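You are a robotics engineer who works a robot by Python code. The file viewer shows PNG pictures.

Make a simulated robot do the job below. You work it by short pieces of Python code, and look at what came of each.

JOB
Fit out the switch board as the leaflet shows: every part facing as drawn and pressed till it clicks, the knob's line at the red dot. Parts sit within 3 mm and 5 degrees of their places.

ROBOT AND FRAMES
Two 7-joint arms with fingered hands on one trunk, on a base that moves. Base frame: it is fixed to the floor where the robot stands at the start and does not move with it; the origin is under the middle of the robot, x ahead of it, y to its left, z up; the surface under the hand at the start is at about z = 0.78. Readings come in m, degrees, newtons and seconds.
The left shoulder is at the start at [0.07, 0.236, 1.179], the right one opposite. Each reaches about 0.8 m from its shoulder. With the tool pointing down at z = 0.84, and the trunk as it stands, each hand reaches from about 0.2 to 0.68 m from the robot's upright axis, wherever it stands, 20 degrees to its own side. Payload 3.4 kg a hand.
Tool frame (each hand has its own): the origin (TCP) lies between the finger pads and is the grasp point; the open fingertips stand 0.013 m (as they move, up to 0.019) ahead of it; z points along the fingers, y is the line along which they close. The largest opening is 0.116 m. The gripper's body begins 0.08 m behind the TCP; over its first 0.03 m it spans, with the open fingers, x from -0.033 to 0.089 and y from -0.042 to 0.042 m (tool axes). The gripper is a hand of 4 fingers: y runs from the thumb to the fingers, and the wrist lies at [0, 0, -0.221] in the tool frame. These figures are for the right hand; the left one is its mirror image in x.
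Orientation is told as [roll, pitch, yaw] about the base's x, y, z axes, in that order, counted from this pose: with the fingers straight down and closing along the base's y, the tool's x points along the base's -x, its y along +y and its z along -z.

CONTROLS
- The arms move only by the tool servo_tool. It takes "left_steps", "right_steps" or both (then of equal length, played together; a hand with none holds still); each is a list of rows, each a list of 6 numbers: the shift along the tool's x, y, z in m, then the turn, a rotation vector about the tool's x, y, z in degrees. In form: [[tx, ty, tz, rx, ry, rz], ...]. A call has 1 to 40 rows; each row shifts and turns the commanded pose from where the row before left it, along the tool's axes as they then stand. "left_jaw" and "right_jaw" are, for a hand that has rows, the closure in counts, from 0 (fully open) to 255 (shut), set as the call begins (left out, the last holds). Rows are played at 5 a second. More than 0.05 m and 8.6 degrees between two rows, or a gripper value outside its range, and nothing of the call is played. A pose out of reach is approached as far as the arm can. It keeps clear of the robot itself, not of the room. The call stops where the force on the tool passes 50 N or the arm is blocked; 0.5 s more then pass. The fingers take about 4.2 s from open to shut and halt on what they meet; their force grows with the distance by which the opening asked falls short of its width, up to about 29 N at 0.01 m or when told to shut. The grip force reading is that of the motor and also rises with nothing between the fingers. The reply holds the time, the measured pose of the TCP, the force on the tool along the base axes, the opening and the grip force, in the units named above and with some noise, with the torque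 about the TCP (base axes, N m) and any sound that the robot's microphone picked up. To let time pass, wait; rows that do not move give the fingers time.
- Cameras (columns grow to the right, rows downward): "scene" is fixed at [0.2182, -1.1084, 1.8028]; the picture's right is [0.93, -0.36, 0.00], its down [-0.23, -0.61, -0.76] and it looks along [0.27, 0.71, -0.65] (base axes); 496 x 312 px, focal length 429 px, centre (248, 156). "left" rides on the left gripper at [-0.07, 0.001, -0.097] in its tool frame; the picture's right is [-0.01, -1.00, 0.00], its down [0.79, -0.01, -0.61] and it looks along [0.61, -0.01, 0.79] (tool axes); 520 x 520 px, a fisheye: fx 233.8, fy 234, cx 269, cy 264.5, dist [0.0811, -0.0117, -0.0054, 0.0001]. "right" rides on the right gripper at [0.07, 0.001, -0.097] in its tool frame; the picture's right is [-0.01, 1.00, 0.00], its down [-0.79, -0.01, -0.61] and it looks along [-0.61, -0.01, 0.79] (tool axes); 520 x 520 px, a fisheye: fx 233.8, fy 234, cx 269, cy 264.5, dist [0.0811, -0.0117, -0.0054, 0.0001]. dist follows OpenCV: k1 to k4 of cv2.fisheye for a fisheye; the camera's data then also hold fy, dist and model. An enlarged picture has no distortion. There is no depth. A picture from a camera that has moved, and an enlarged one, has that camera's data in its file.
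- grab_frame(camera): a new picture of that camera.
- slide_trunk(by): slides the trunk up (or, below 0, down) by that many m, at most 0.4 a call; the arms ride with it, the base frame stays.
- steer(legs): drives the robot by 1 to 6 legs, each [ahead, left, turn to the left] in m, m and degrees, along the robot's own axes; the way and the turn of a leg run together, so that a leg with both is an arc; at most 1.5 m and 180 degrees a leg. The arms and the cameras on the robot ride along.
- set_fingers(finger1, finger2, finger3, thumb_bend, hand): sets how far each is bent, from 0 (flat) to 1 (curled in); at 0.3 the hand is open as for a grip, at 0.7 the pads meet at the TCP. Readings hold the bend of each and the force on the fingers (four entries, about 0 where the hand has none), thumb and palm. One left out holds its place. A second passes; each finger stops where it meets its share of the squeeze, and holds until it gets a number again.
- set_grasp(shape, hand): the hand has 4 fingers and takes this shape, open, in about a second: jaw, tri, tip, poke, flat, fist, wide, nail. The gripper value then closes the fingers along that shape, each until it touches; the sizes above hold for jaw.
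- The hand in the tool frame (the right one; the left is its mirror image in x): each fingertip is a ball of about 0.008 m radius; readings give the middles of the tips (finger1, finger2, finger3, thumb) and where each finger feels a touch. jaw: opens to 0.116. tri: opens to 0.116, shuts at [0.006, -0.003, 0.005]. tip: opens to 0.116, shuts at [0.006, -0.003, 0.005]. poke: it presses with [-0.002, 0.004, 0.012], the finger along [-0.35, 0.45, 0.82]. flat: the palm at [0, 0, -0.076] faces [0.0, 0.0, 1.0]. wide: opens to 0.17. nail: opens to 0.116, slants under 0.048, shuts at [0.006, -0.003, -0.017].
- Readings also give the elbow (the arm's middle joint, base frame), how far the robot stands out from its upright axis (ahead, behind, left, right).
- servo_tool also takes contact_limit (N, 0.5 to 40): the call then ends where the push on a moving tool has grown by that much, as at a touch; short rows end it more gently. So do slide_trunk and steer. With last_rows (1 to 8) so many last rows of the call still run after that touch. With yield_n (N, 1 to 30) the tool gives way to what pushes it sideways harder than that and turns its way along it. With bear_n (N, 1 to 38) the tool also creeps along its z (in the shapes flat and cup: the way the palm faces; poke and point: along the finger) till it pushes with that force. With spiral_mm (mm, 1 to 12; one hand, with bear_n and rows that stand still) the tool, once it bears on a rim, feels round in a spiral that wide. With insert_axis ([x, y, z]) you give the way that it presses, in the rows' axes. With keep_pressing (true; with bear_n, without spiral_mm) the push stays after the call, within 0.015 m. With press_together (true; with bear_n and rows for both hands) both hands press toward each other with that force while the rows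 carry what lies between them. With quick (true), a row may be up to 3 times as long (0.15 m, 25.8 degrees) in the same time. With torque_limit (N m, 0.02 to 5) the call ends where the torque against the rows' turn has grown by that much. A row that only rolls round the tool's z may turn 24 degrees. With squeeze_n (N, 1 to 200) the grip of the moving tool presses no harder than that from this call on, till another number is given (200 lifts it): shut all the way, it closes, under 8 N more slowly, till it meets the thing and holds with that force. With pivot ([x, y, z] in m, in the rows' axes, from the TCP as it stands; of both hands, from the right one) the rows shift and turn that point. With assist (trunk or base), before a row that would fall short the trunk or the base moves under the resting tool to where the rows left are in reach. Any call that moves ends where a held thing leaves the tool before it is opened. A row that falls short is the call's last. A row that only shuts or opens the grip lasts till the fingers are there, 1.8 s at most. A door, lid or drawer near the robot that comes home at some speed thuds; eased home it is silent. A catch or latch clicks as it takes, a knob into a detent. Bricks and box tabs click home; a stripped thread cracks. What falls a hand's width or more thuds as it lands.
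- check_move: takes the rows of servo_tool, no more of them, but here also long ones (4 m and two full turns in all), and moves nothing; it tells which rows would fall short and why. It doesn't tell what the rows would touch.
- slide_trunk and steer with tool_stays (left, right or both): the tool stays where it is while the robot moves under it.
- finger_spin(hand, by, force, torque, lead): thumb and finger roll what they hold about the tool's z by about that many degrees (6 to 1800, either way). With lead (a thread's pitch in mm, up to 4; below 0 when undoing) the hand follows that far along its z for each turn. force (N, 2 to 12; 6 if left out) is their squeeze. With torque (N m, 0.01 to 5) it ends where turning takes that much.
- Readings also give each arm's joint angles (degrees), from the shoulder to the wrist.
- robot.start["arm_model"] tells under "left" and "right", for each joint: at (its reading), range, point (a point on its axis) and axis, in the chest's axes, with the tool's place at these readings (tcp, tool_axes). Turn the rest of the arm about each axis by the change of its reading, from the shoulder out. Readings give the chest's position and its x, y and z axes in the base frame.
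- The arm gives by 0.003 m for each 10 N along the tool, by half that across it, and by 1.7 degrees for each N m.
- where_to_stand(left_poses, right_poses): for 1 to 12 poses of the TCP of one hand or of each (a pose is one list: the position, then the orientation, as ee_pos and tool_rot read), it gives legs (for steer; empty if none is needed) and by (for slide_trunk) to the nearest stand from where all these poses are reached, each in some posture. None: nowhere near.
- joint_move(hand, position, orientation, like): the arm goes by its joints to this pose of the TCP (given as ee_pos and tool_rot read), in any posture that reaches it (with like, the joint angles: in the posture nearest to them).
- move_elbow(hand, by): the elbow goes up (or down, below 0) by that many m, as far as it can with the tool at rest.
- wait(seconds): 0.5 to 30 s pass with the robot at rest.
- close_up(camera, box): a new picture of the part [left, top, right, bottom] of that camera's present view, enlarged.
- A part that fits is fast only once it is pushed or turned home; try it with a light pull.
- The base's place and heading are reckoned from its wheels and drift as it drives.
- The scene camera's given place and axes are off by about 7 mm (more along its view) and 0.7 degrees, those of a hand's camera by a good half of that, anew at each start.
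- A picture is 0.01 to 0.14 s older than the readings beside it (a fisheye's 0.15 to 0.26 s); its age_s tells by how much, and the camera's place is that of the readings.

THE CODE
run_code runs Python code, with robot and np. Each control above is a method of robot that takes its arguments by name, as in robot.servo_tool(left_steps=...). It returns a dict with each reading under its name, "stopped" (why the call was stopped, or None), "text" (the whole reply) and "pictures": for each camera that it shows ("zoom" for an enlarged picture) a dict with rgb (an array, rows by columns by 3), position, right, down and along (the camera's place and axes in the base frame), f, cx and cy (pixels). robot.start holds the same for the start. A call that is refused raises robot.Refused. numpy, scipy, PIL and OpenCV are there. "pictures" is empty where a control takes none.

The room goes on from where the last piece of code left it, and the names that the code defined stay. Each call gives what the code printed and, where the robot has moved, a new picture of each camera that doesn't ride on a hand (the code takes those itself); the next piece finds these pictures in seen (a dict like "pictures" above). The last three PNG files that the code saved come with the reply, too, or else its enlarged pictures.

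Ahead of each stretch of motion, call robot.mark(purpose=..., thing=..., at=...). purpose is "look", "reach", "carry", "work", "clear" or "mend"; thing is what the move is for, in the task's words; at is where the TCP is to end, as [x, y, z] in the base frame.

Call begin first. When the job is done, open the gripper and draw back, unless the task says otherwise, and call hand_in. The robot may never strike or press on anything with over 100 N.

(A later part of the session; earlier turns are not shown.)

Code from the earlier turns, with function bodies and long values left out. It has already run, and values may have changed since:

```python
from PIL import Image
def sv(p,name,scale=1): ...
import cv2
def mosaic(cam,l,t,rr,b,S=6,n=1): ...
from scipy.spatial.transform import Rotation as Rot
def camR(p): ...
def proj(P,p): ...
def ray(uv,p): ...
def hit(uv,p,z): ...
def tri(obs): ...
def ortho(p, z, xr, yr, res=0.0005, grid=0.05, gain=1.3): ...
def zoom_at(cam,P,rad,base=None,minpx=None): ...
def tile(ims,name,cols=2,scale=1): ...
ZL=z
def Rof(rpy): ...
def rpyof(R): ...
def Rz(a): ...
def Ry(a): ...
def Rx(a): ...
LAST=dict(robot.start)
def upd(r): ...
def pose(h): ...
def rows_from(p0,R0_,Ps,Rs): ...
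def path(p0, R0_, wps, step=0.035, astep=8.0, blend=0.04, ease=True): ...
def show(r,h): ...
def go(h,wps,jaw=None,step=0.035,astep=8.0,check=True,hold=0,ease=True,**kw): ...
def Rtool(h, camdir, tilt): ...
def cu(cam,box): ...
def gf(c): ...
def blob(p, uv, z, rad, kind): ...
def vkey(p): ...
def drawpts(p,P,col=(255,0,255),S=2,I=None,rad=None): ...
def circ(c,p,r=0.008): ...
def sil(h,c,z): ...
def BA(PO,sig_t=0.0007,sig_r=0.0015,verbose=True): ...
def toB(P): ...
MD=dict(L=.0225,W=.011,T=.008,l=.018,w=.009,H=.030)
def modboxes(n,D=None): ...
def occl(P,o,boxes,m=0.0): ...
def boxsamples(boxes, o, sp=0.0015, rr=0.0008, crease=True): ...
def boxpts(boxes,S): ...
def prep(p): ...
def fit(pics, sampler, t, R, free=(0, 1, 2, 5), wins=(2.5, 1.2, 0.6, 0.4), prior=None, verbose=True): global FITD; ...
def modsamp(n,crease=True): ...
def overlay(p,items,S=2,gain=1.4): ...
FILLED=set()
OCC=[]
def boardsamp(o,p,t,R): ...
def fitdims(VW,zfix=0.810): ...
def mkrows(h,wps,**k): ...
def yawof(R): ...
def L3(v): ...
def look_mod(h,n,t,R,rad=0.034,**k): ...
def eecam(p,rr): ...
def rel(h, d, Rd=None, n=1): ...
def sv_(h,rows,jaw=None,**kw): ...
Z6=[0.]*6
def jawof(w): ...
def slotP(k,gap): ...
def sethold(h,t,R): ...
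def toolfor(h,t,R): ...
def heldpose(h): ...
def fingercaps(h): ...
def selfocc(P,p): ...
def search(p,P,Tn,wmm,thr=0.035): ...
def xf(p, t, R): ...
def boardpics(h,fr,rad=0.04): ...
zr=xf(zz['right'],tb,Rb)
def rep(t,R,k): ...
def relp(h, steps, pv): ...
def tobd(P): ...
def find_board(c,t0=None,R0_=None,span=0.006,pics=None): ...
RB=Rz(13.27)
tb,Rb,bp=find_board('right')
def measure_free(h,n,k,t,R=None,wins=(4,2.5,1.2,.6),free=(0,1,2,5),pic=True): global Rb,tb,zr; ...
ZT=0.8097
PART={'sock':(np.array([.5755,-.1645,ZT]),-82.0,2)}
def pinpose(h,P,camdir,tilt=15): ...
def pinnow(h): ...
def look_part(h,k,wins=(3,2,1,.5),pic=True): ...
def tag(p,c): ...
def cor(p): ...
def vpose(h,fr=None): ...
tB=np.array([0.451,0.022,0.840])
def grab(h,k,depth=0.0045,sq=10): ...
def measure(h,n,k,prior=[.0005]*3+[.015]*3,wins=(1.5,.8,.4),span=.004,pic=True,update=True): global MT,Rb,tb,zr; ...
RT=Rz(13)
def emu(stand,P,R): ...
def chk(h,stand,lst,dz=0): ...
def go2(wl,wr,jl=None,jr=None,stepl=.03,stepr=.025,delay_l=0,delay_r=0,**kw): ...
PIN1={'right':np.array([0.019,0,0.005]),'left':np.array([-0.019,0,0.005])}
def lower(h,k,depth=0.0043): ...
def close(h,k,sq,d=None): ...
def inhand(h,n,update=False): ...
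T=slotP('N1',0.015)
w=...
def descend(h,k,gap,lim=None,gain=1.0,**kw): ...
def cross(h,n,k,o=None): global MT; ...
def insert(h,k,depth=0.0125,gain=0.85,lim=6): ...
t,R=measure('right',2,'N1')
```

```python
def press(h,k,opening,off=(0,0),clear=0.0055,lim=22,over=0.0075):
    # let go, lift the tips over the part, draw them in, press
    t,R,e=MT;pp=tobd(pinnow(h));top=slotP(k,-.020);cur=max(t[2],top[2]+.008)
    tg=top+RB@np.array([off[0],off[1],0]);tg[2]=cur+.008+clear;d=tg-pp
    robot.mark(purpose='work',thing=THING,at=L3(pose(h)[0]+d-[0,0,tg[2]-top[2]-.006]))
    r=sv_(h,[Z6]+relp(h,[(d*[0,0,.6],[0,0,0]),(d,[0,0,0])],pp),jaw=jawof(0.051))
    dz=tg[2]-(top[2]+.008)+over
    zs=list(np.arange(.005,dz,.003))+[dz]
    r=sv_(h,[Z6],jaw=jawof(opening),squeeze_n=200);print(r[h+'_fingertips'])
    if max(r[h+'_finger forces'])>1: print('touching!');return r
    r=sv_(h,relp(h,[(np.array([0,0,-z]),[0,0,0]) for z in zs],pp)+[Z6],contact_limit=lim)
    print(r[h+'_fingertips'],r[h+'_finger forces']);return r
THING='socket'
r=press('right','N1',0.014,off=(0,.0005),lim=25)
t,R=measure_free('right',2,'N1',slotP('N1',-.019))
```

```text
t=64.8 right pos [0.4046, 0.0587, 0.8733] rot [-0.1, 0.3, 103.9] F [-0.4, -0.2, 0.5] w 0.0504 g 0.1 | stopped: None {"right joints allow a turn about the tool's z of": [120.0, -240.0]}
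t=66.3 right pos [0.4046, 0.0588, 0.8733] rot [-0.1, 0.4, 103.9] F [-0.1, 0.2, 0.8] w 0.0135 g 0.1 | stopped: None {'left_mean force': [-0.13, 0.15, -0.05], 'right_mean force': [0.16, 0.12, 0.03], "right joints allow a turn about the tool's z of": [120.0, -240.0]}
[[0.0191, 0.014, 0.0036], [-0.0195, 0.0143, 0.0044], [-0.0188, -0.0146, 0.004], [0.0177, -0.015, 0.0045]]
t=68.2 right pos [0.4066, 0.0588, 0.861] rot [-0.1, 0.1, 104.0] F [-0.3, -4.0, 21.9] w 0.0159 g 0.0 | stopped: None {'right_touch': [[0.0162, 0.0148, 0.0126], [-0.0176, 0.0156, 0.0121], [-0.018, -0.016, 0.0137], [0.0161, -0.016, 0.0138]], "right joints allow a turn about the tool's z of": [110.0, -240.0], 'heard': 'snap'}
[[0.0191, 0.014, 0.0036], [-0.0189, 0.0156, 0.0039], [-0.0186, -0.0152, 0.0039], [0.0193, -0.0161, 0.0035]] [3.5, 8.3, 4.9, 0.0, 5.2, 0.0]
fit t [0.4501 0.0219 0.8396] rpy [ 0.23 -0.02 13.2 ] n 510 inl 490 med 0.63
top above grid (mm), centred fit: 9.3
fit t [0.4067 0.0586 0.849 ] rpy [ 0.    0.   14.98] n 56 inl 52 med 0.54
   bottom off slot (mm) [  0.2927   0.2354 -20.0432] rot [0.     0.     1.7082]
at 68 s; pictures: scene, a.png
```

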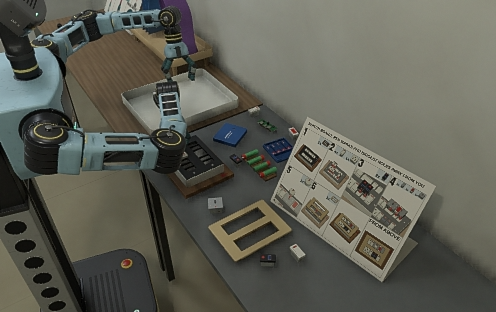

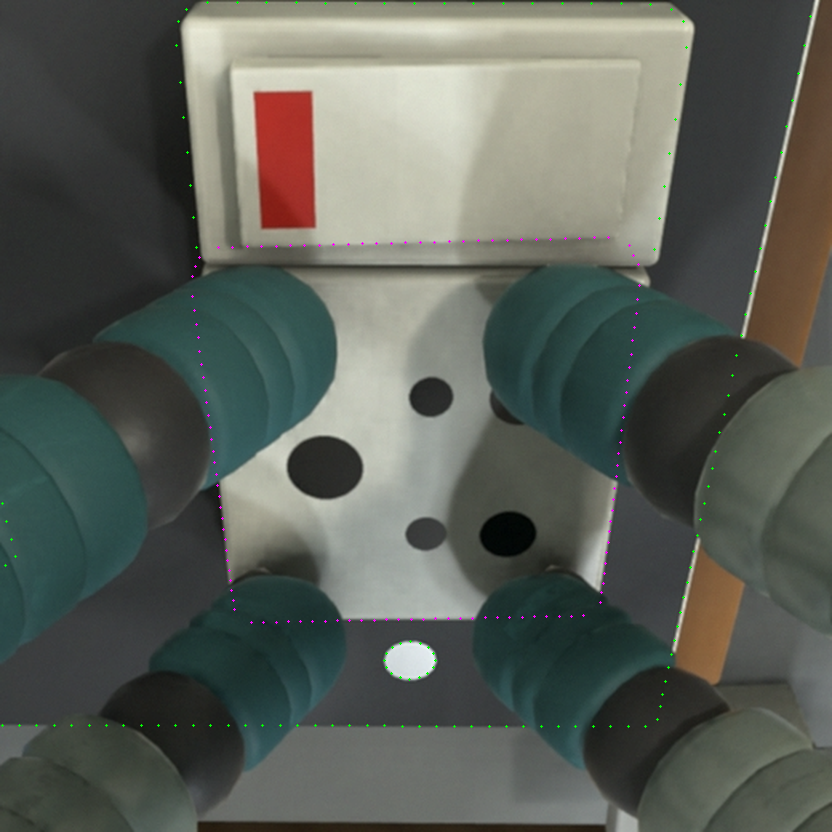

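```python
FILLED.add('N1');OCC[:]=[];PIN=dict(PIN1)
tag(ZL,'scene')
for uv in [(571,477),(599,462),(540,422)]: print('leg',RT.T@hit(np.array(uv)/2,cor(ZL),0))
p0,Ra=pose('right')
w=[(p0+[0,0,.04],Ra),pinpose('right',[.37,-.12,.94],305),pinpose('right',[.313,-.327,.92],358)]
robot.mark(purpose='clear',thing='socket',at=L3(w[-1][0]))
r=go('right',w,jaw=jawof(.060),step=.035)
D1=RT@np.array([0.03,-0.246,0]);way=Rz(-6.5)@D1/np.sinc(6.5/180)
robot.mark(purpose='reach',thing='switch',at=[0.77,0.23,0.815])
r=upd(robot.steer(legs=[[float(way[0]),float(way[1]),13.0],[0.16,0,0]]));print(r['text'])
```

```text
leg [0.323  0.0659 0.    ]
leg [0.3518 0.0658 0.    ]
leg [0.3256 0.1369 0.    ]
t=72.3 right pos [0.2958, -0.3287, 0.9236] rot [-0.1, -15.0, 177.8] F [-0.2, 0.1, 0.1] w 0.0606 g 0.0 | stopped: None {"right joints allow a turn about the tool's z of": [210.0, -120.0]}
time_s: 75.9
left_ee_pos: [0.6512, 0.2068, 0.9894]
left_tool_rot: [0.3, 15.1, 105.6]
left_contact_force: [0.3, -0.2, 0.5]
left_ft_torque: [-0.01, 0.0, 0.0]
left_width: 0.0633
left_grasp_force: 0.0
left_shape: jaw
left_bend: [0.48, 0.48, 0.48, 0.48]
left_finger forces: [0.0, 0.0, 0.0, 0.1, 0.0, 0.0]
left_fingertips: [[-0.0193, 0.0397, 0.0055], [0.0189, 0.04, 0.0045], [0.0184, -0.0397, 0.0052], [-0.0194, -0.0396, 0.0034]]
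left_joint angles: [80.7, 63.1, -73.4, 93.0, -80.9, 90.6, 31.9]
left_elbow: [0.3415, 0.3141, 1.1605]
right_ee_pos: [0.6015, -0.4441, 0.9236]
right_tool_rot: [0.0, -15.1, -168.6]
right_contact_force: [-0.2, 0.1, -0.2]
right_ft_torque: [-0.02, -0.01, 0.03]
right_width: 0.0606
right_grasp_force: 0.1
right_shape: tip
right_bend: [0.49, 0.49, 0.49, 0.49]
right_finger forces: [0.0, 0.0, 0.1, 0.0, 0.1, 0.0]
right_fingertips: [[0.0183, 0.0387, 0.0038], [-0.0199, 0.0388, 0.0049], [-0.0192, -0.0391, 0.005], [0.0194, -0.0381, 0.0046]]
right_joint angles: [62.8, 88.3, -70.8, 129.3, -85.5, 95.2, -46.7]
right_elbow: [0.4601, -0.6625, 1.1687]
trunk travel left (down, up): [-0.685, 0.255]
robot x, y, heading: [0.2373, -0.192, 13.7]
stands out: [0.565, 0.263, 0.535, 0.574]
chest position: [0.2389, -0.1928, 1.1788]
chest axes: [[0.9718, 0.2359, -0.0015], [-0.2359, 0.9718, 0.0001], [0.0015, 0.0003, 1.0]]
at 76 s; pictures: scene
```

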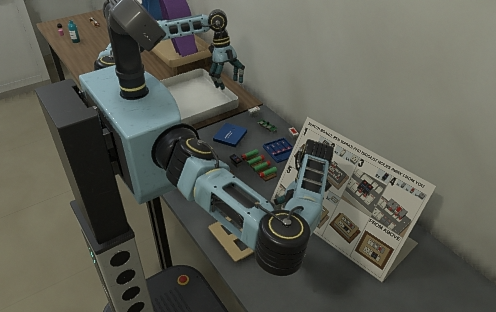

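```python
fl=gf('left');fr_=gf('right')
tile([fl['rgb'],fr_['rgb']],'a.png',2,1.6)
Image.fromarray(ortho(cor(fl),0.81,(0.25,0.95),(-0.3,0.35),0.0007)).save('b.png')
Image.fromarray(ortho(cor(fr_),0.81,(0.3,0.8),(-0.65,0.05),0.0007)).save('c.png')
```

```text
at 76 s; pictures: a.png, b.png, c.png
```

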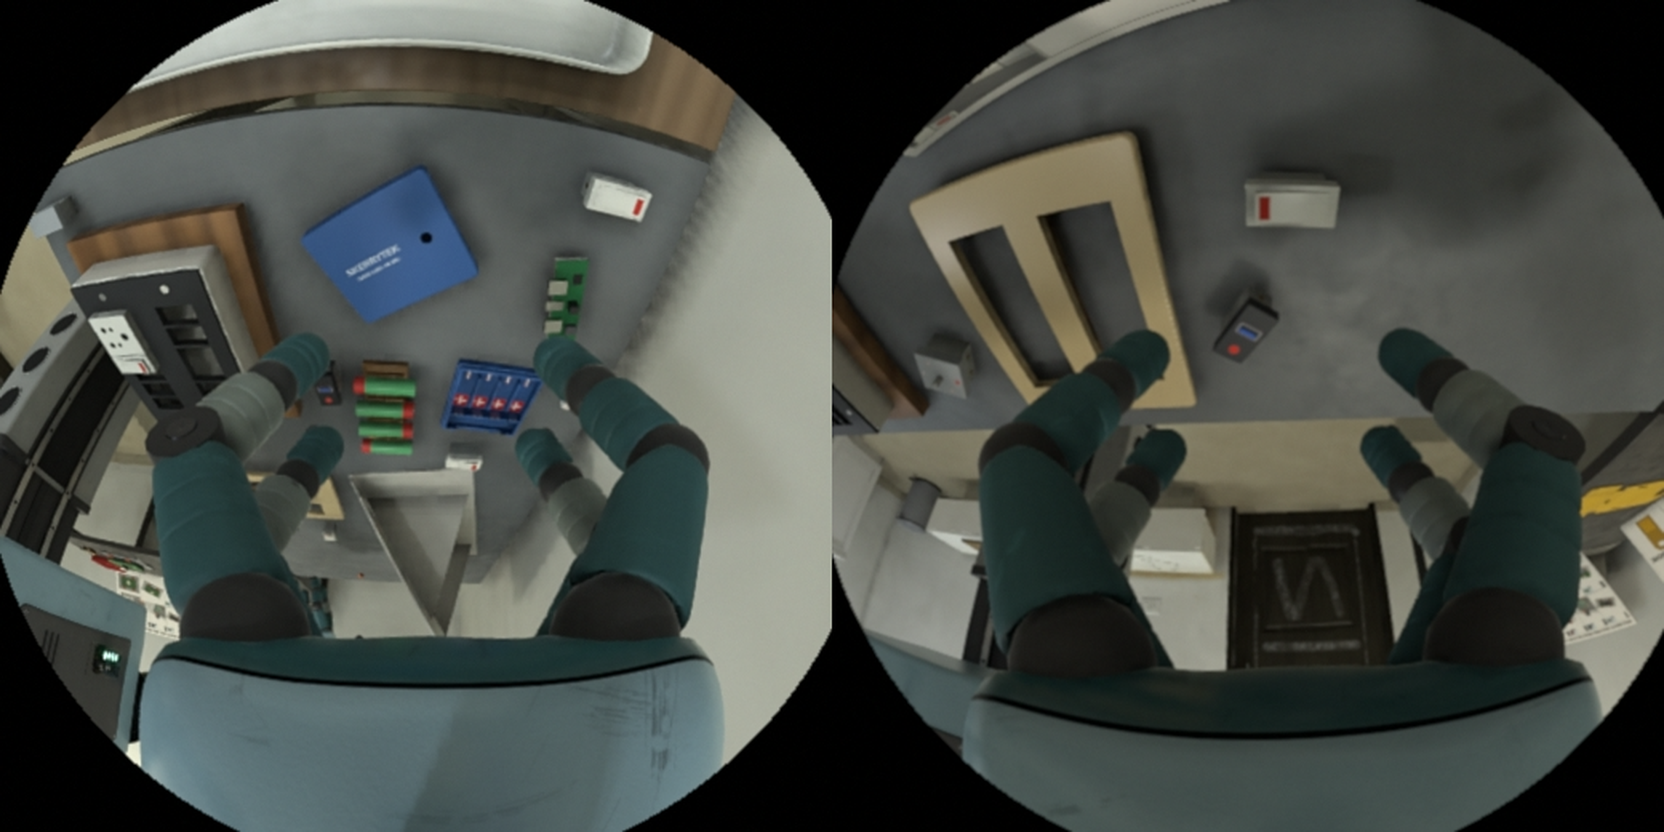

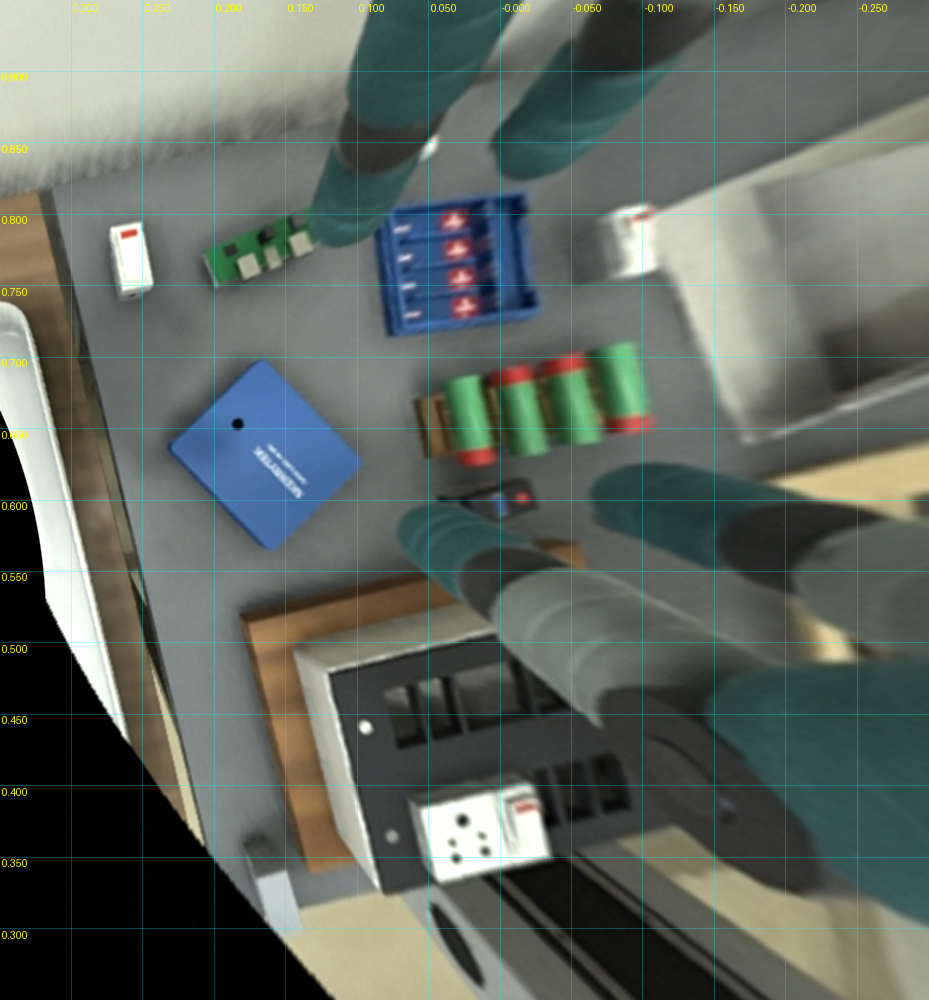

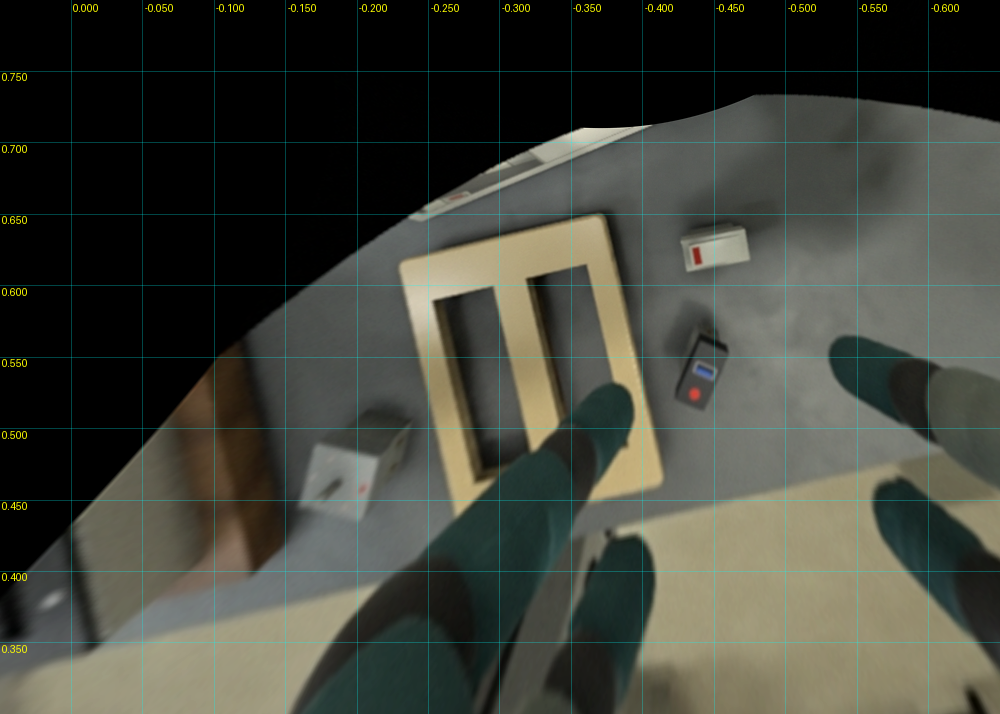

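```python
tb,Rb,bp=find_board('left',span=.008)
def find_part(h,k,t,yw,n,span=.008,yspan=8,pic=None):
    t=np.array([t[0],t[1],ZT]);z=pic or cor(zoom_at(h,t-[0,0,.012],0.045,cor(gf(h))));prep(z)
    g=z['sm'].mean(-1);gx=cv2.Sobel(g,cv2.CV_32F,1,0)/8;gy=cv2.Sobel(g,cv2.CV_32F,0,1)/8;mg=np.hypot(gx,gy)+1e-6;kk=np.minimum(mg,.25)/mg**2
    sg=max(1,.0005*z['f']/((t-z['position'])@z['along']));xx,xy,yy=[cv2.GaussianBlur(a*kk,(0,0),sg) for a in (gx*gx,gx*gy,gy*gy)]
    g1=np.arange(-span,span+1e-6,.0006);Dd=np.array([(a,b,0) for a in g1 for b in g1]);best=(-1,)
    for y in np.arange(yw-yspan,yw+yspan+.1,2):
        R=Rz(y);P,T,w=modsamp(n)(R.T@(z['position']-t),z,t,R);P=P@R.T+t;tt=proj(P+T@R.T*1e-4,z)-proj(P,z);tt/=np.linalg.norm(tt,axis=1)[:,None]
        uv=proj(P[None]+Dd[:,None],z).astype(int);u=np.clip(uv[...,0],0,xx.shape[1]-1);v=np.clip(uv[...,1],0,xx.shape[0]-1)
        sc=(xx[v,u]*tt[:,1]**2-2*xy[v,u]*tt[:,0]*tt[:,1]+yy[v,u]*tt[:,0]**2).mean(1)
        if sc.max()>best[0]: best=(sc.max(),t+Dd[sc.argmax()],R)
    t,R=fit([z],modsamp(n),best[1],best[2],free=(0,1,5),wins=(1.2,.6,.4));PART[k]=(t,yawof(R),n)
    return overlay(z,[(modsamp(n),t,R)],1)
ims=[find_part('left','swD',(.769,.259),12,1),find_part('left','swC',(.782,-.099),12,1),find_part('left','usb1',(.60,-.005),-73,1),find_part('right','swB',(.623,-.453),101,1),find_part('right','usb2',(.537,-.441),158,1),find_part('right','reg',(.463,-.188),-104,2)]
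tile(ims,'a.png',3)
```

```text
fit t [0.4471 0.0283 0.8386] rpy [ 0.06  0.03 13.72] n 1644 inl 1521 med 0.05
fit t [0.7712 0.2574 0.8097] rpy [ 0.    0.   10.76] n 174 inl 102 med 1.03
fit t [ 0.7834 -0.0974  0.8097] rpy [0.   0.   9.54] n 177 inl 131 med 1.22
fit t [ 0.5972 -0.0037  0.8097] rpy [  0.     0.   -71.87] n 127 inl 111 med 0.05
fit t [ 0.6245 -0.4512  0.8097] rpy [  0.     0.   100.52] n 149 inl 135 med 0.32
fit t [ 0.536  -0.4417  0.8097] rpy [  0.    0.  156.7] n 183 inl 172 med 0.6
fit t [ 0.4619 -0.1863  0.8097] rpy [   0.      0.   -104.17] n 249 inl 177 med 1.1
at 76 s; pictures: a.png
```

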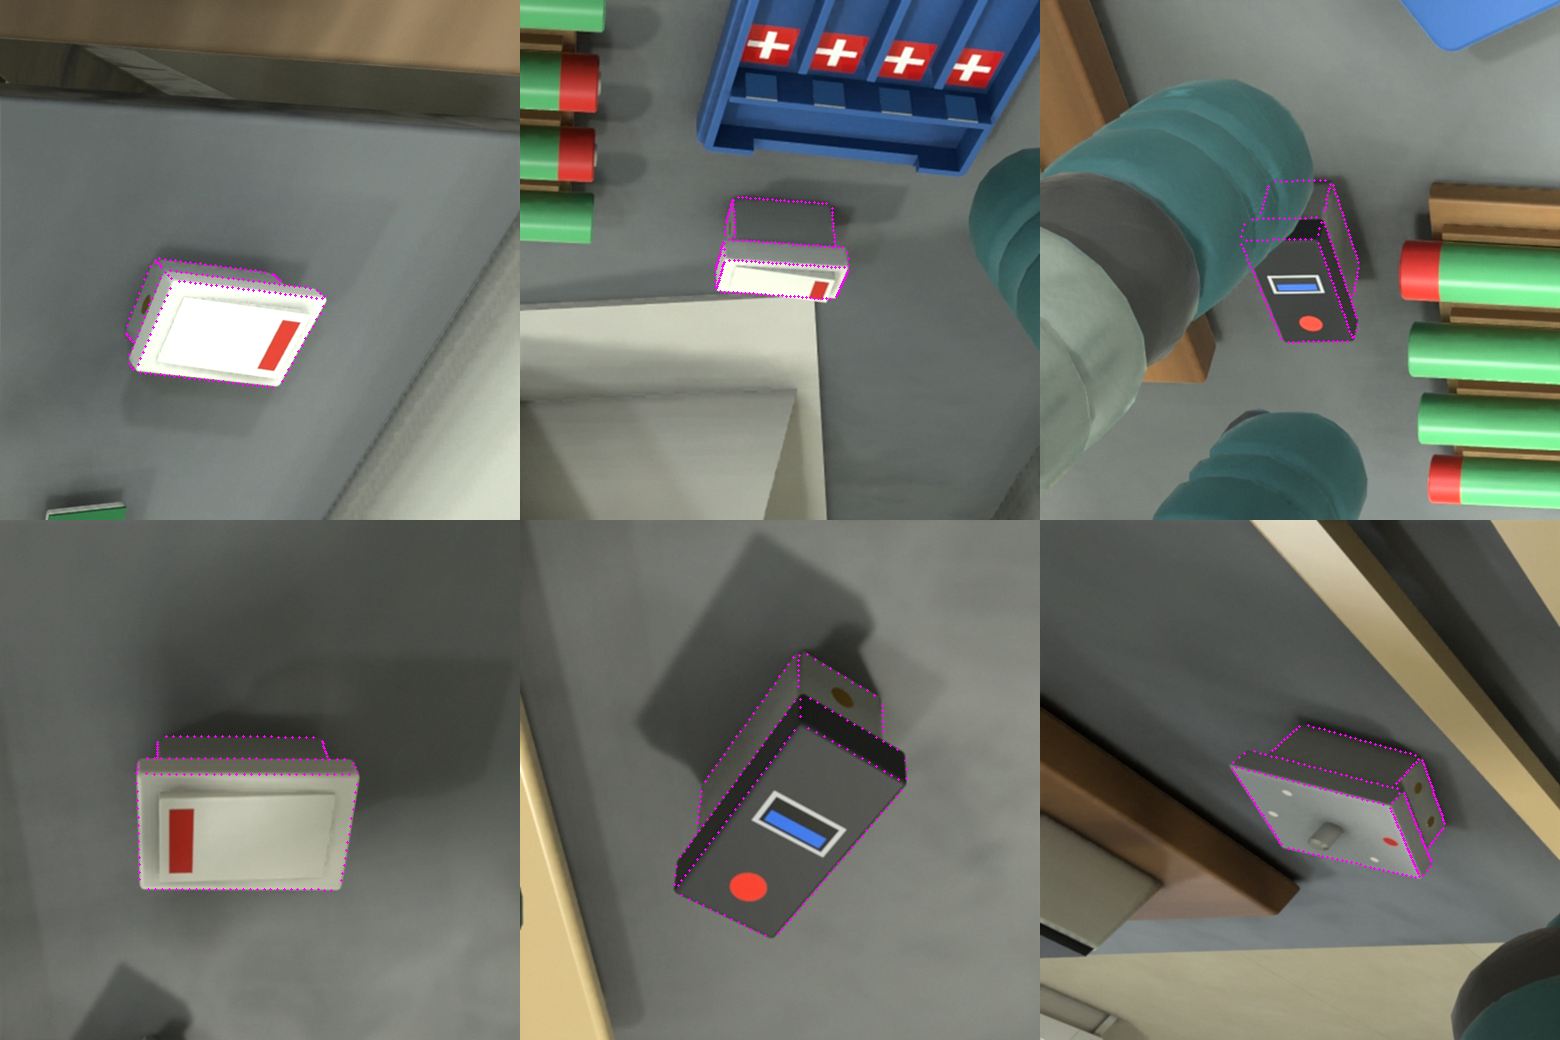

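```python
tB=np.array([0.4475,0.0287,0.839]);RB=Rz(13.7);ZT=0.809
z=cor(zoom_at('left',np.array([.769,.259,.8097-.012]),0.045,cor(gf('left'))))
print('wall u',[RB.T@hit(uv,z,.78) for uv in [(330,510),(515,225)]],'swD',RB.T@PART['swD'][0])
def precheck(h,wps):
    p0,Ra=pose(h);rows=rows_from(p0,Ra,[w[0] for w in wps],[w[1] for w in wps])
    print(robot.check_move(**{h+'_steps':rows})['text'].split('\n')[0])
t,yw,n=PART['swB']
w=[pinpose('right',t+[0,0,.05],yw+270),pinpose('right',t+[0,0,.008],yw+270)]
precheck('right',w+[pinpose('right',t+[0,0,.09],yw+270),pinpose('right',slotP('N5',.03),283.7),pinpose('right',slotP('N5',-.02),283.7)])
robot.mark(purpose='reach',thing='switch',at=L3(w[-1][0]-[0,0,0.012]))
r=go('right',w,step=.025)
t,R=look_part('right','swB')
e=lower('right','swB',0.004)
```

```text
wall u [array([0.8929, 0.0057, 0.78  ]), array([0.8939, 0.0898, 0.78  ])] swD [0.8102 0.0675 0.8097]
every row is in reach
t=77.4 right pos [0.6097, -0.4538, 0.8266] rot [0.2, -15.0, -169.5] F [0.2, -0.4, -0.4] w 0.0606 g 0.0 | stopped: None {"right joints allow a turn about the tool's z of": [220.0, -120.0]}
fit t [ 0.6232 -0.4501  0.8087] rpy [  0.     0.   100.72] n 102 inl 99 med 0.02
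pinch in part frame (mm): [-1.2049 -3.1386  8.1882] axis [-1.      0.0029  0.0034]
t=78.3 right pos [0.6048, -0.4529, 0.8136] rot [0.3, -15.0, -169.5] F [-0.6, 0.6, -0.3] w 0.0606 g 0.1 | stopped: None {"right joints allow a turn about the tool's z of": [220.0, -120.0]}
fit t [ 0.6256 -0.4495  0.8089] rpy [  0.     0.   100.67] n 174 inl 172 med 0.06
pinch in part frame (mm): [ 0.4231  3.9863 -5.0246] axis [-1.      0.0017  0.0051]
at 78 s; pictures: scene, a.png
```

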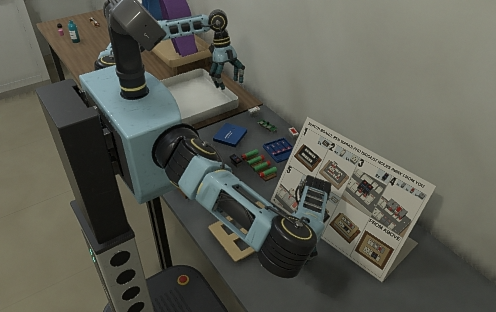

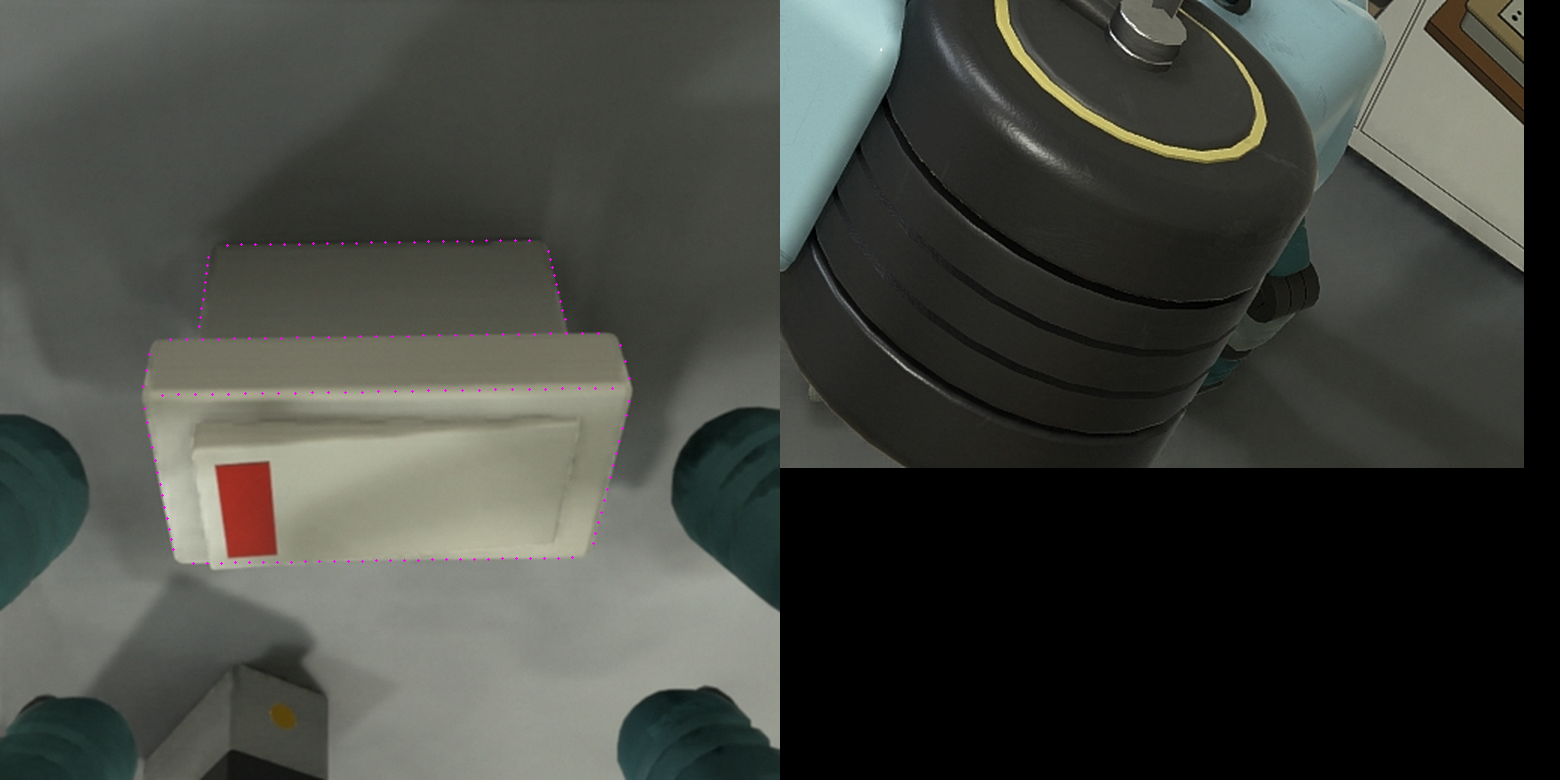

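```python
def close(h,k,sq,d=None):
    rows=[Z6] if d is None else rel(h,d,n=2)+[Z6]*6
    r=sv_(h,rows,jaw=255,squeeze_n=sq)
    print(r[h+'_fingertips'],r[h+'_finger forces'])
    t,R=look_part(h,k,wins=(2.5,1.5,1,.5));sethold(h,t,R);return t,R
t,R=close('right','swB',8,Rz(PART['swB'][1])@np.array([0,-.002,0.0003]))
```

```text
t=84.1 right pos [0.6081, -0.4523, 0.8133] rot [0.3, -14.9, -169.5] F [-0.2, 0.0, 0.0] w 0.0249 g 8.2 | stopped: None {'left_mean force': [-0.15, 0.14, -0.02], 'right_mean force': [-0.1, -0.25, 0.06], 'right_touch': [[0.0185, 0.0239, 0.0049], None, None, [0.0187, -0.021, 0.0044]], "right joints allow a turn about the tool's z of": [220.0, -120.0]}
[[0.0193, 0.0292, 0.0049], [-0.0192, 0.005, 0.0051], [-0.0193, -0.0053, 0.0054], [0.0188, -0.0269, 0.0037]] [7.5, 0.0, 0.0, 0.0, 7.5, 0.0]
fit t [ 0.6281 -0.4497  0.8094] rpy [  0.     0.   100.67] n 149 inl 142 med 0.13
pinch in part frame (mm): [ 1.0998  3.0944 -5.7727] axis [-1.      0.0016  0.0051]
at 84 s; pictures: scene, a.png
```

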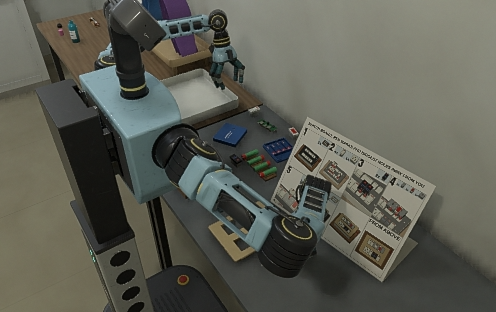

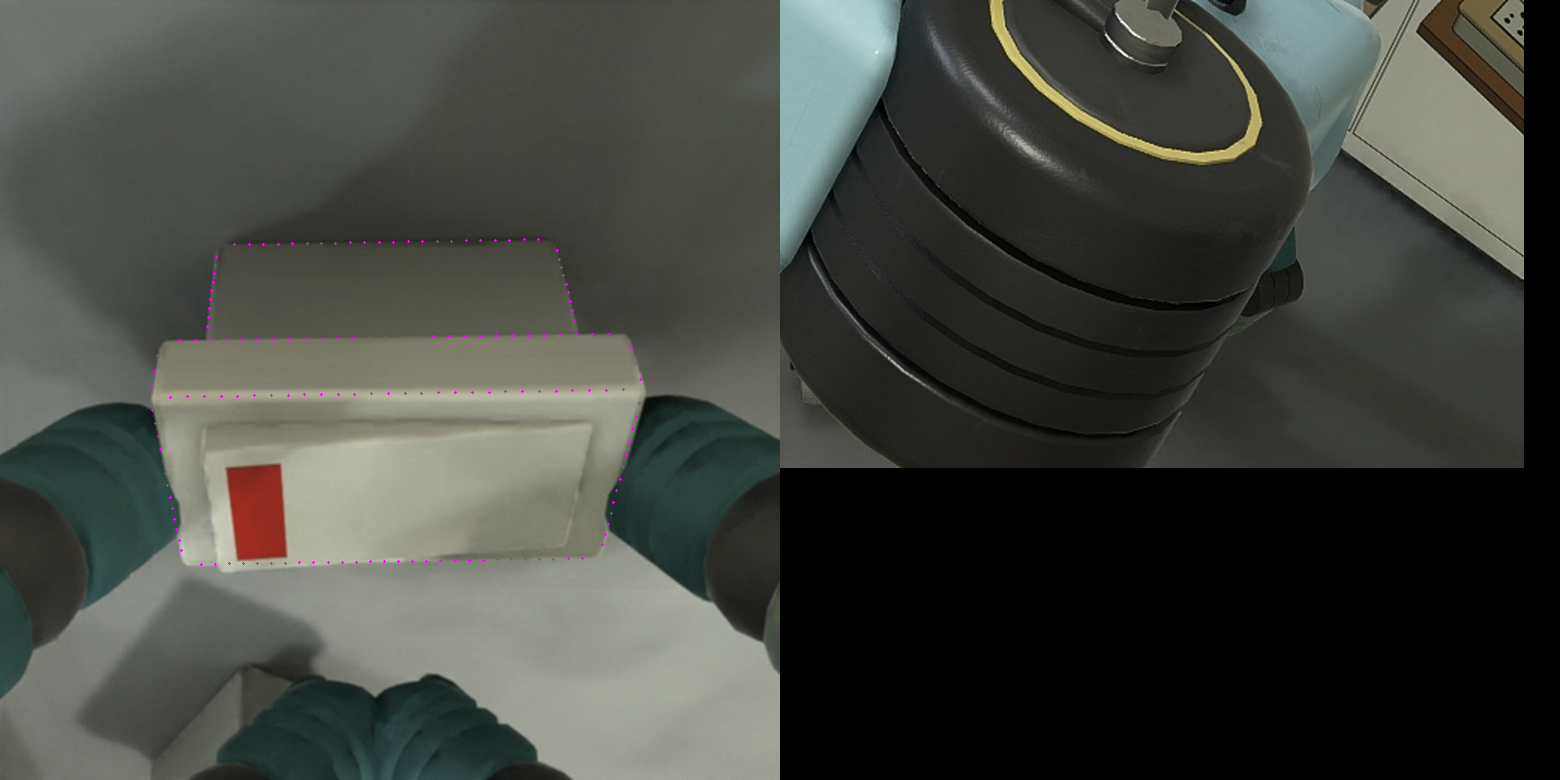

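```python
T=slotP('N5',0.013)
w=[toolfor('right',t+[-.01,0.01,0.06],R),toolfor('right',t+[-.06,0.09,0.10],Rz(80)),toolfor('right',T+[0.03,-.08,0.03],Rz(30)),toolfor('right',T+[0,0,0.022],RB),toolfor('right',T,RB)]
robot.mark(purpose='carry',thing='switch',at=L3(w[-1][0]-[0,0,0.025]))
r=sv_('right',rel('right',[0,0,.010],n=2),squeeze_n=8)
if inhand('right',1):
    r=go('right',w,step=0.025,squeeze_n=8)
    if not r['stopped']: t,R=measure('right',1,'N5',span=.006)
```

```text
t=84.9 right pos [0.6064, -0.4511, 0.8245] rot [0.3, -14.9, -169.5] F [0.0, -0.2, -0.4] w 0.0249 g 8.1 | stopped: None {'right_touch': [[0.0189, 0.0239, 0.0041], None, None, [0.0186, -0.0211, 0.0036]], "right joints allow a turn about the tool's z of": [220.0, -120.0]}
in-hand change mm [-0.1922 -0.2254  0.1165] deg [ 0.6931 -0.8584 -0.5321] [7.5, 0.0, 0.0, 0.0, 7.5, 0.0]
t=90.0 right pos [0.4239, -0.0146, 0.8866] rot [0.3, -14.8, 103.4] F [0.9, 0.8, -0.6] w 0.0249 g 8.1 | stopped: None {'right_touch': [[0.0191, 0.0237, 0.0048], None, None, [0.0182, -0.0215, 0.0044]], "right joints allow a turn about the tool's z of": [80.0, -290.0]}
fit t [0.4485 0.0257 0.8379] rpy [ 0.22 -0.24 13.5 ] n 621 inl 587 med 0.47
   bottom off slot (mm) [ 0.593   3.3829 16.1833] rot [-0.319   0.2387  0.0702]
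fit t [ 0.4268 -0.0318  0.8845] rpy [ 0.7  -0.5  13.45] n 148 inl 140 med 0.22
   bottom off slot (mm) [ 0.8221  3.5068 16.5162] rot [ 0.7021 -0.5048 -0.2423]
at 90 s; pictures: scene, a.png
```

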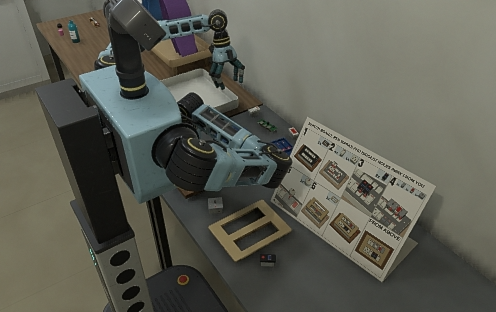

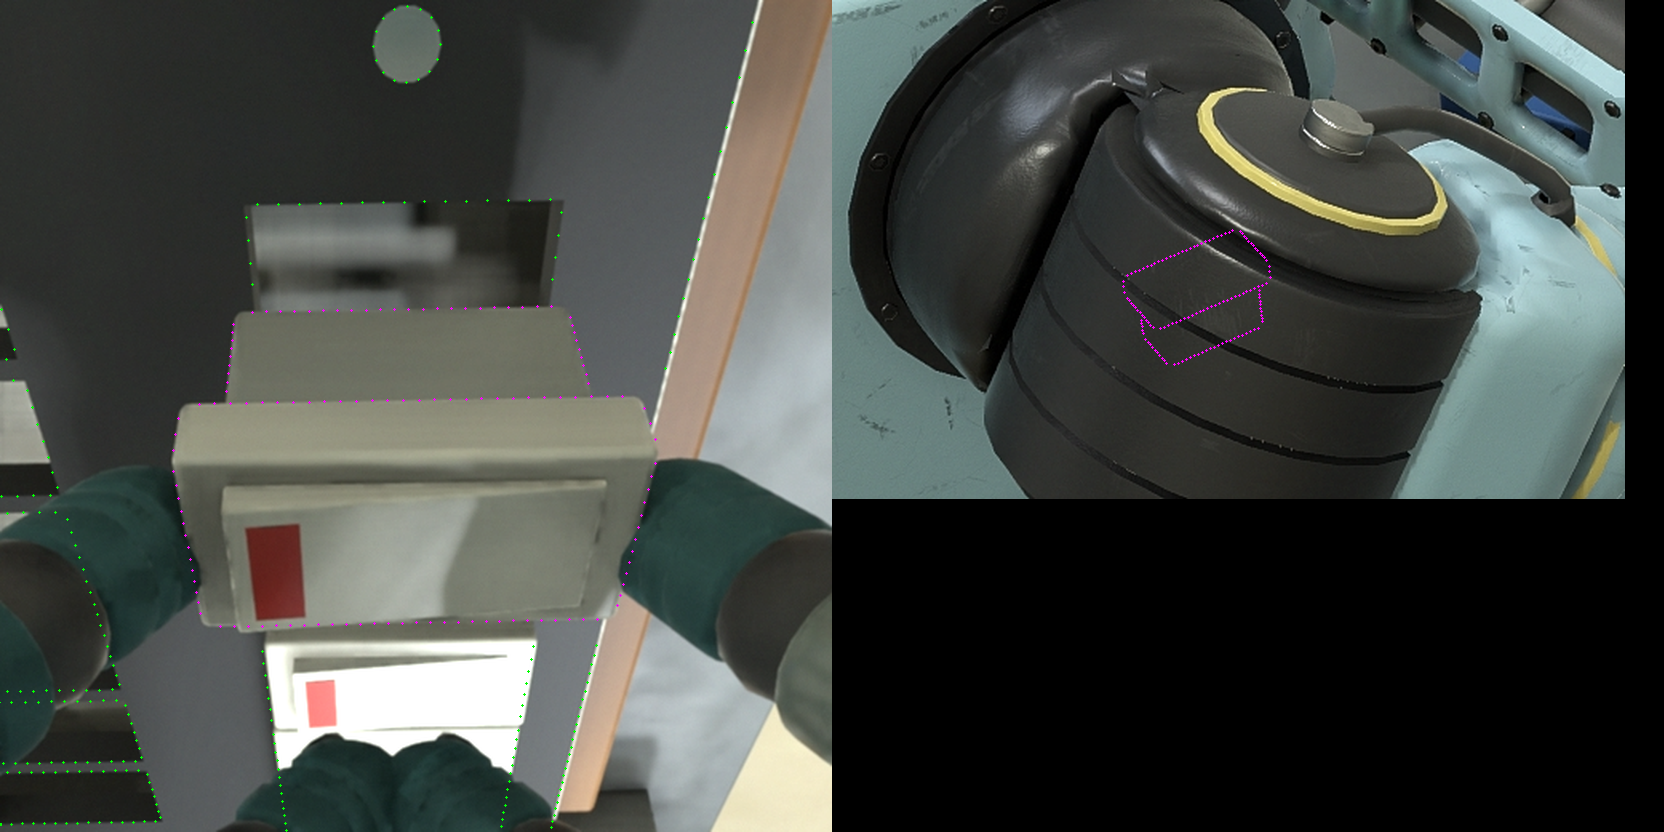

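```python
r=descend('right','N5',0.004,gain=.8)
t,R=measure('right',1,'N5',span=.005)
if np.abs(MT[2][:2]).max()<.0016:
    r=insert('right','N5',gain=.8)
    t,R=measure('right',1,'N5',span=.005)
```

```text
t=91.7 right pos [0.4248, -0.0186, 0.8737] rot [0.7, -14.3, 103.5] F [-0.6, -0.5, 1.3] w 0.0249 g 8.0 | stopped: None {'right_touch': [[0.0195, 0.0237, 0.005], None, None, [0.0194, -0.0214, 0.0042]], "right joints allow a turn about the tool's z of": [90.0, -290.0]}
fit t [0.4495 0.0252 0.8396] rpy [ 0.09 -0.15 13.67] n 594 inl 567 med 0.38
   bottom off slot (mm) [-0.4859 -0.0776  1.9036] rot [ 0.3344 -0.2099 -0.2109]
fit t [ 0.4265 -0.0354  0.87  ] rpy [ 0.31 -0.27 13.41] n 151 inl 148 med 0.04
   bottom off slot (mm) [-0.4617 -0.1395  2.0244] rot [ 0.3129 -0.2673 -0.2864]
t=93.7 right pos [0.4255, -0.017, 0.8624] rot [0.7, -14.4, 103.4] F [-0.8, -0.3, -1.9] w 0.0248 g 8.2 | stopped: stopped in row 6 (right hand): the force on the tool changed by as much as was asked; the commanded pose now lies on the row's line, as far along as the tool got {'right_touch': [[0.0183, 0.0243, 0.0037], None, None, [0.0191, -0.0208, 0.0039]], "right joints allow a turn about the tool's z of": [90.0, -290.0], 'stopped in row 6 (right hand)': "the force on the tool changed by as much as was asked; the commanded pose now lies on the row's line, as far along as the tool got"}
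fit t [0.449  0.0263 0.8406] rpy [ 0.23 -0.15 13.61] n 643 inl 616 med 0.56
   bottom off slot (mm) [  0.8205   0.0086 -10.2412] rot [ 0.2747 -0.2675 -0.3265]
fit t [ 0.4274 -0.0352  0.8577] rpy [ 1.22 -0.17 13.5 ] n 121 inl 119 med 0.12
   bottom off slot (mm) [  0.4477   0.3237 -10.296 ] rot [ 1.2202 -0.1764 -0.2017]
at 94 s; pictures: scene, a.png
```

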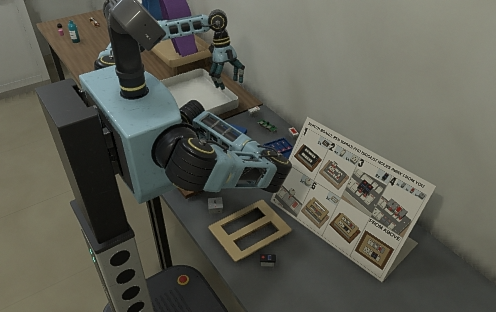

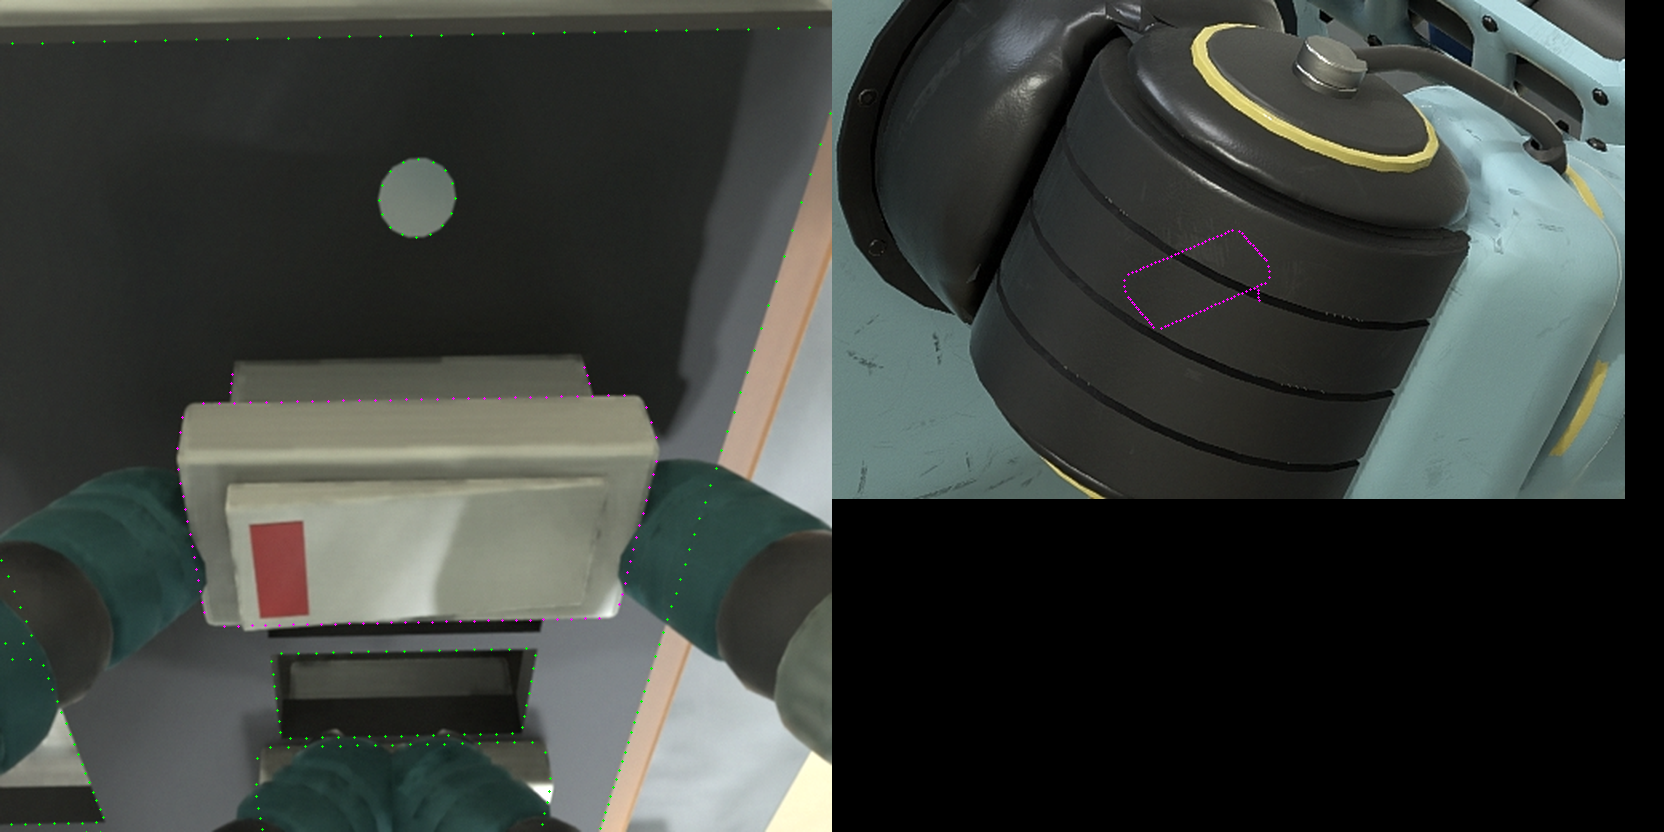

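```python
def press(h,k,opening=0.013,off=(0,0),roll=0,rise=0,lim=22,over=0.0065):
    # let go, lift the tips over the part, draw them in, press. rise: mean height of the pressed surface over the plate
    t,R,e=MT;pv=pinnow(h);pp=tobd(pv);top=slotP(k,-.020);cur=max(t[2],top[2]+.008)
    tg=top+RB@np.array([off[0],off[1],0]);tg[2]=cur+.0138+rise;d=tg-pp
    rv=RB@np.array([0,-roll,0])
    robot.mark(purpose='work',thing=THING,at=L3(pose(h)[0]+d-[0,0,tg[2]-top[2]-.008]))
    r=sv_(h,[Z6]+relp(h,[(d*[0,0,.6],[0,0,0]),(d,rv)],pv),jaw=jawof(0.052))
    dz=tg[2]-(top[2]+.008+rise)+over
    zs=list(np.arange(.005,dz-.001,.003))+[dz]
    r=sv_(h,[Z6],jaw=jawof(opening),squeeze_n=200);print(r[h+'_fingertips'])
    if max(r[h+'_finger forces'])>1: print('touching!');return r
    tb_,Rb_,_=find_board(h,span=.004);e=RB.T@(tB+RB@Rb_.T@(pinnow(h)-tb_)-top);print('tips over the seated top (mm)',e*1000)
    c=-RB@np.array([e[0]-off[0],e[1]-off[1],0])*.7
    r=sv_(h,relp(h,[(c+np.array([0,0,-z]),[0,0,0]) for z in zs],pp)+[Z6],contact_limit=lim)
    print(r[h+'_finger forces']);return r
THING='switch'
r=press('right','N5',roll=5,rise=.0017)
t,R=measure_free('right',1,'N5',slotP('N5',-.019))
```

```text
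t=95.9 right pos [0.4229, -0.0223, 0.8877] rot [-4.8, -14.2, 104.7] F [-0.6, 0.4, -0.1] w 0.0523 g 0.1 | stopped: None {"right joints allow a turn about the tool's z of": [90.0, -300.0]}
t=97.5 right pos [0.4225, -0.0222, 0.8878] rot [-4.7, -14.2, 104.7] F [-0.6, 0.5, 0.7] w 0.0130 g 0.1 | stopped: None {'left_mean force': [0.09, -0.08, 0.05], 'right_mean force': [0.0, 0.02, -0.1], "right joints allow a turn about the tool's z of": [90.0, -300.0]}
[[0.0194, 0.0137, 0.0052], [-0.0185, 0.0136, 0.0053], [-0.0189, -0.015, 0.0054], [0.0196, -0.0138, 0.0053]]
fit t [0.4473 0.0264 0.841 ] rpy [ 0.13 -0.15 13.55] n 460 inl 445 med 0.57
tips over the seated top (mm) [ 0.3196 -1.5433 28.5559]
t=99.5 right pos [0.4218, -0.021, 0.8686] rot [-5.0, -13.8, 104.8] F [1.3, -0.5, 17.7] w 0.0140 g 0.2 | stopped: None {'right_touch': [[0.0226, 0.0153, 0.0135], None, None, [0.0228, -0.0167, 0.0139]], "right joints allow a turn about the tool's z of": [90.0, -310.0], 'heard': 'snap'}
[6.2, 0.1, 0.0, 0.0, 11.1, 0.0]
fit t [0.4479 0.0263 0.84  ] rpy [ 0.09 -0.07 13.55] n 615 inl 593 med 0.47
top above grid (mm), centred fit: 9.1
fit t [ 0.4272 -0.0349  0.8481] rpy [ 0.    0.   13.87] n 55 inl 54 med 0.3
   bottom off slot (mm) [  0.224    0.0338 -19.9062] rot [0.     0.     0.1717]
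at 100 s; pictures: scene, a.png
```

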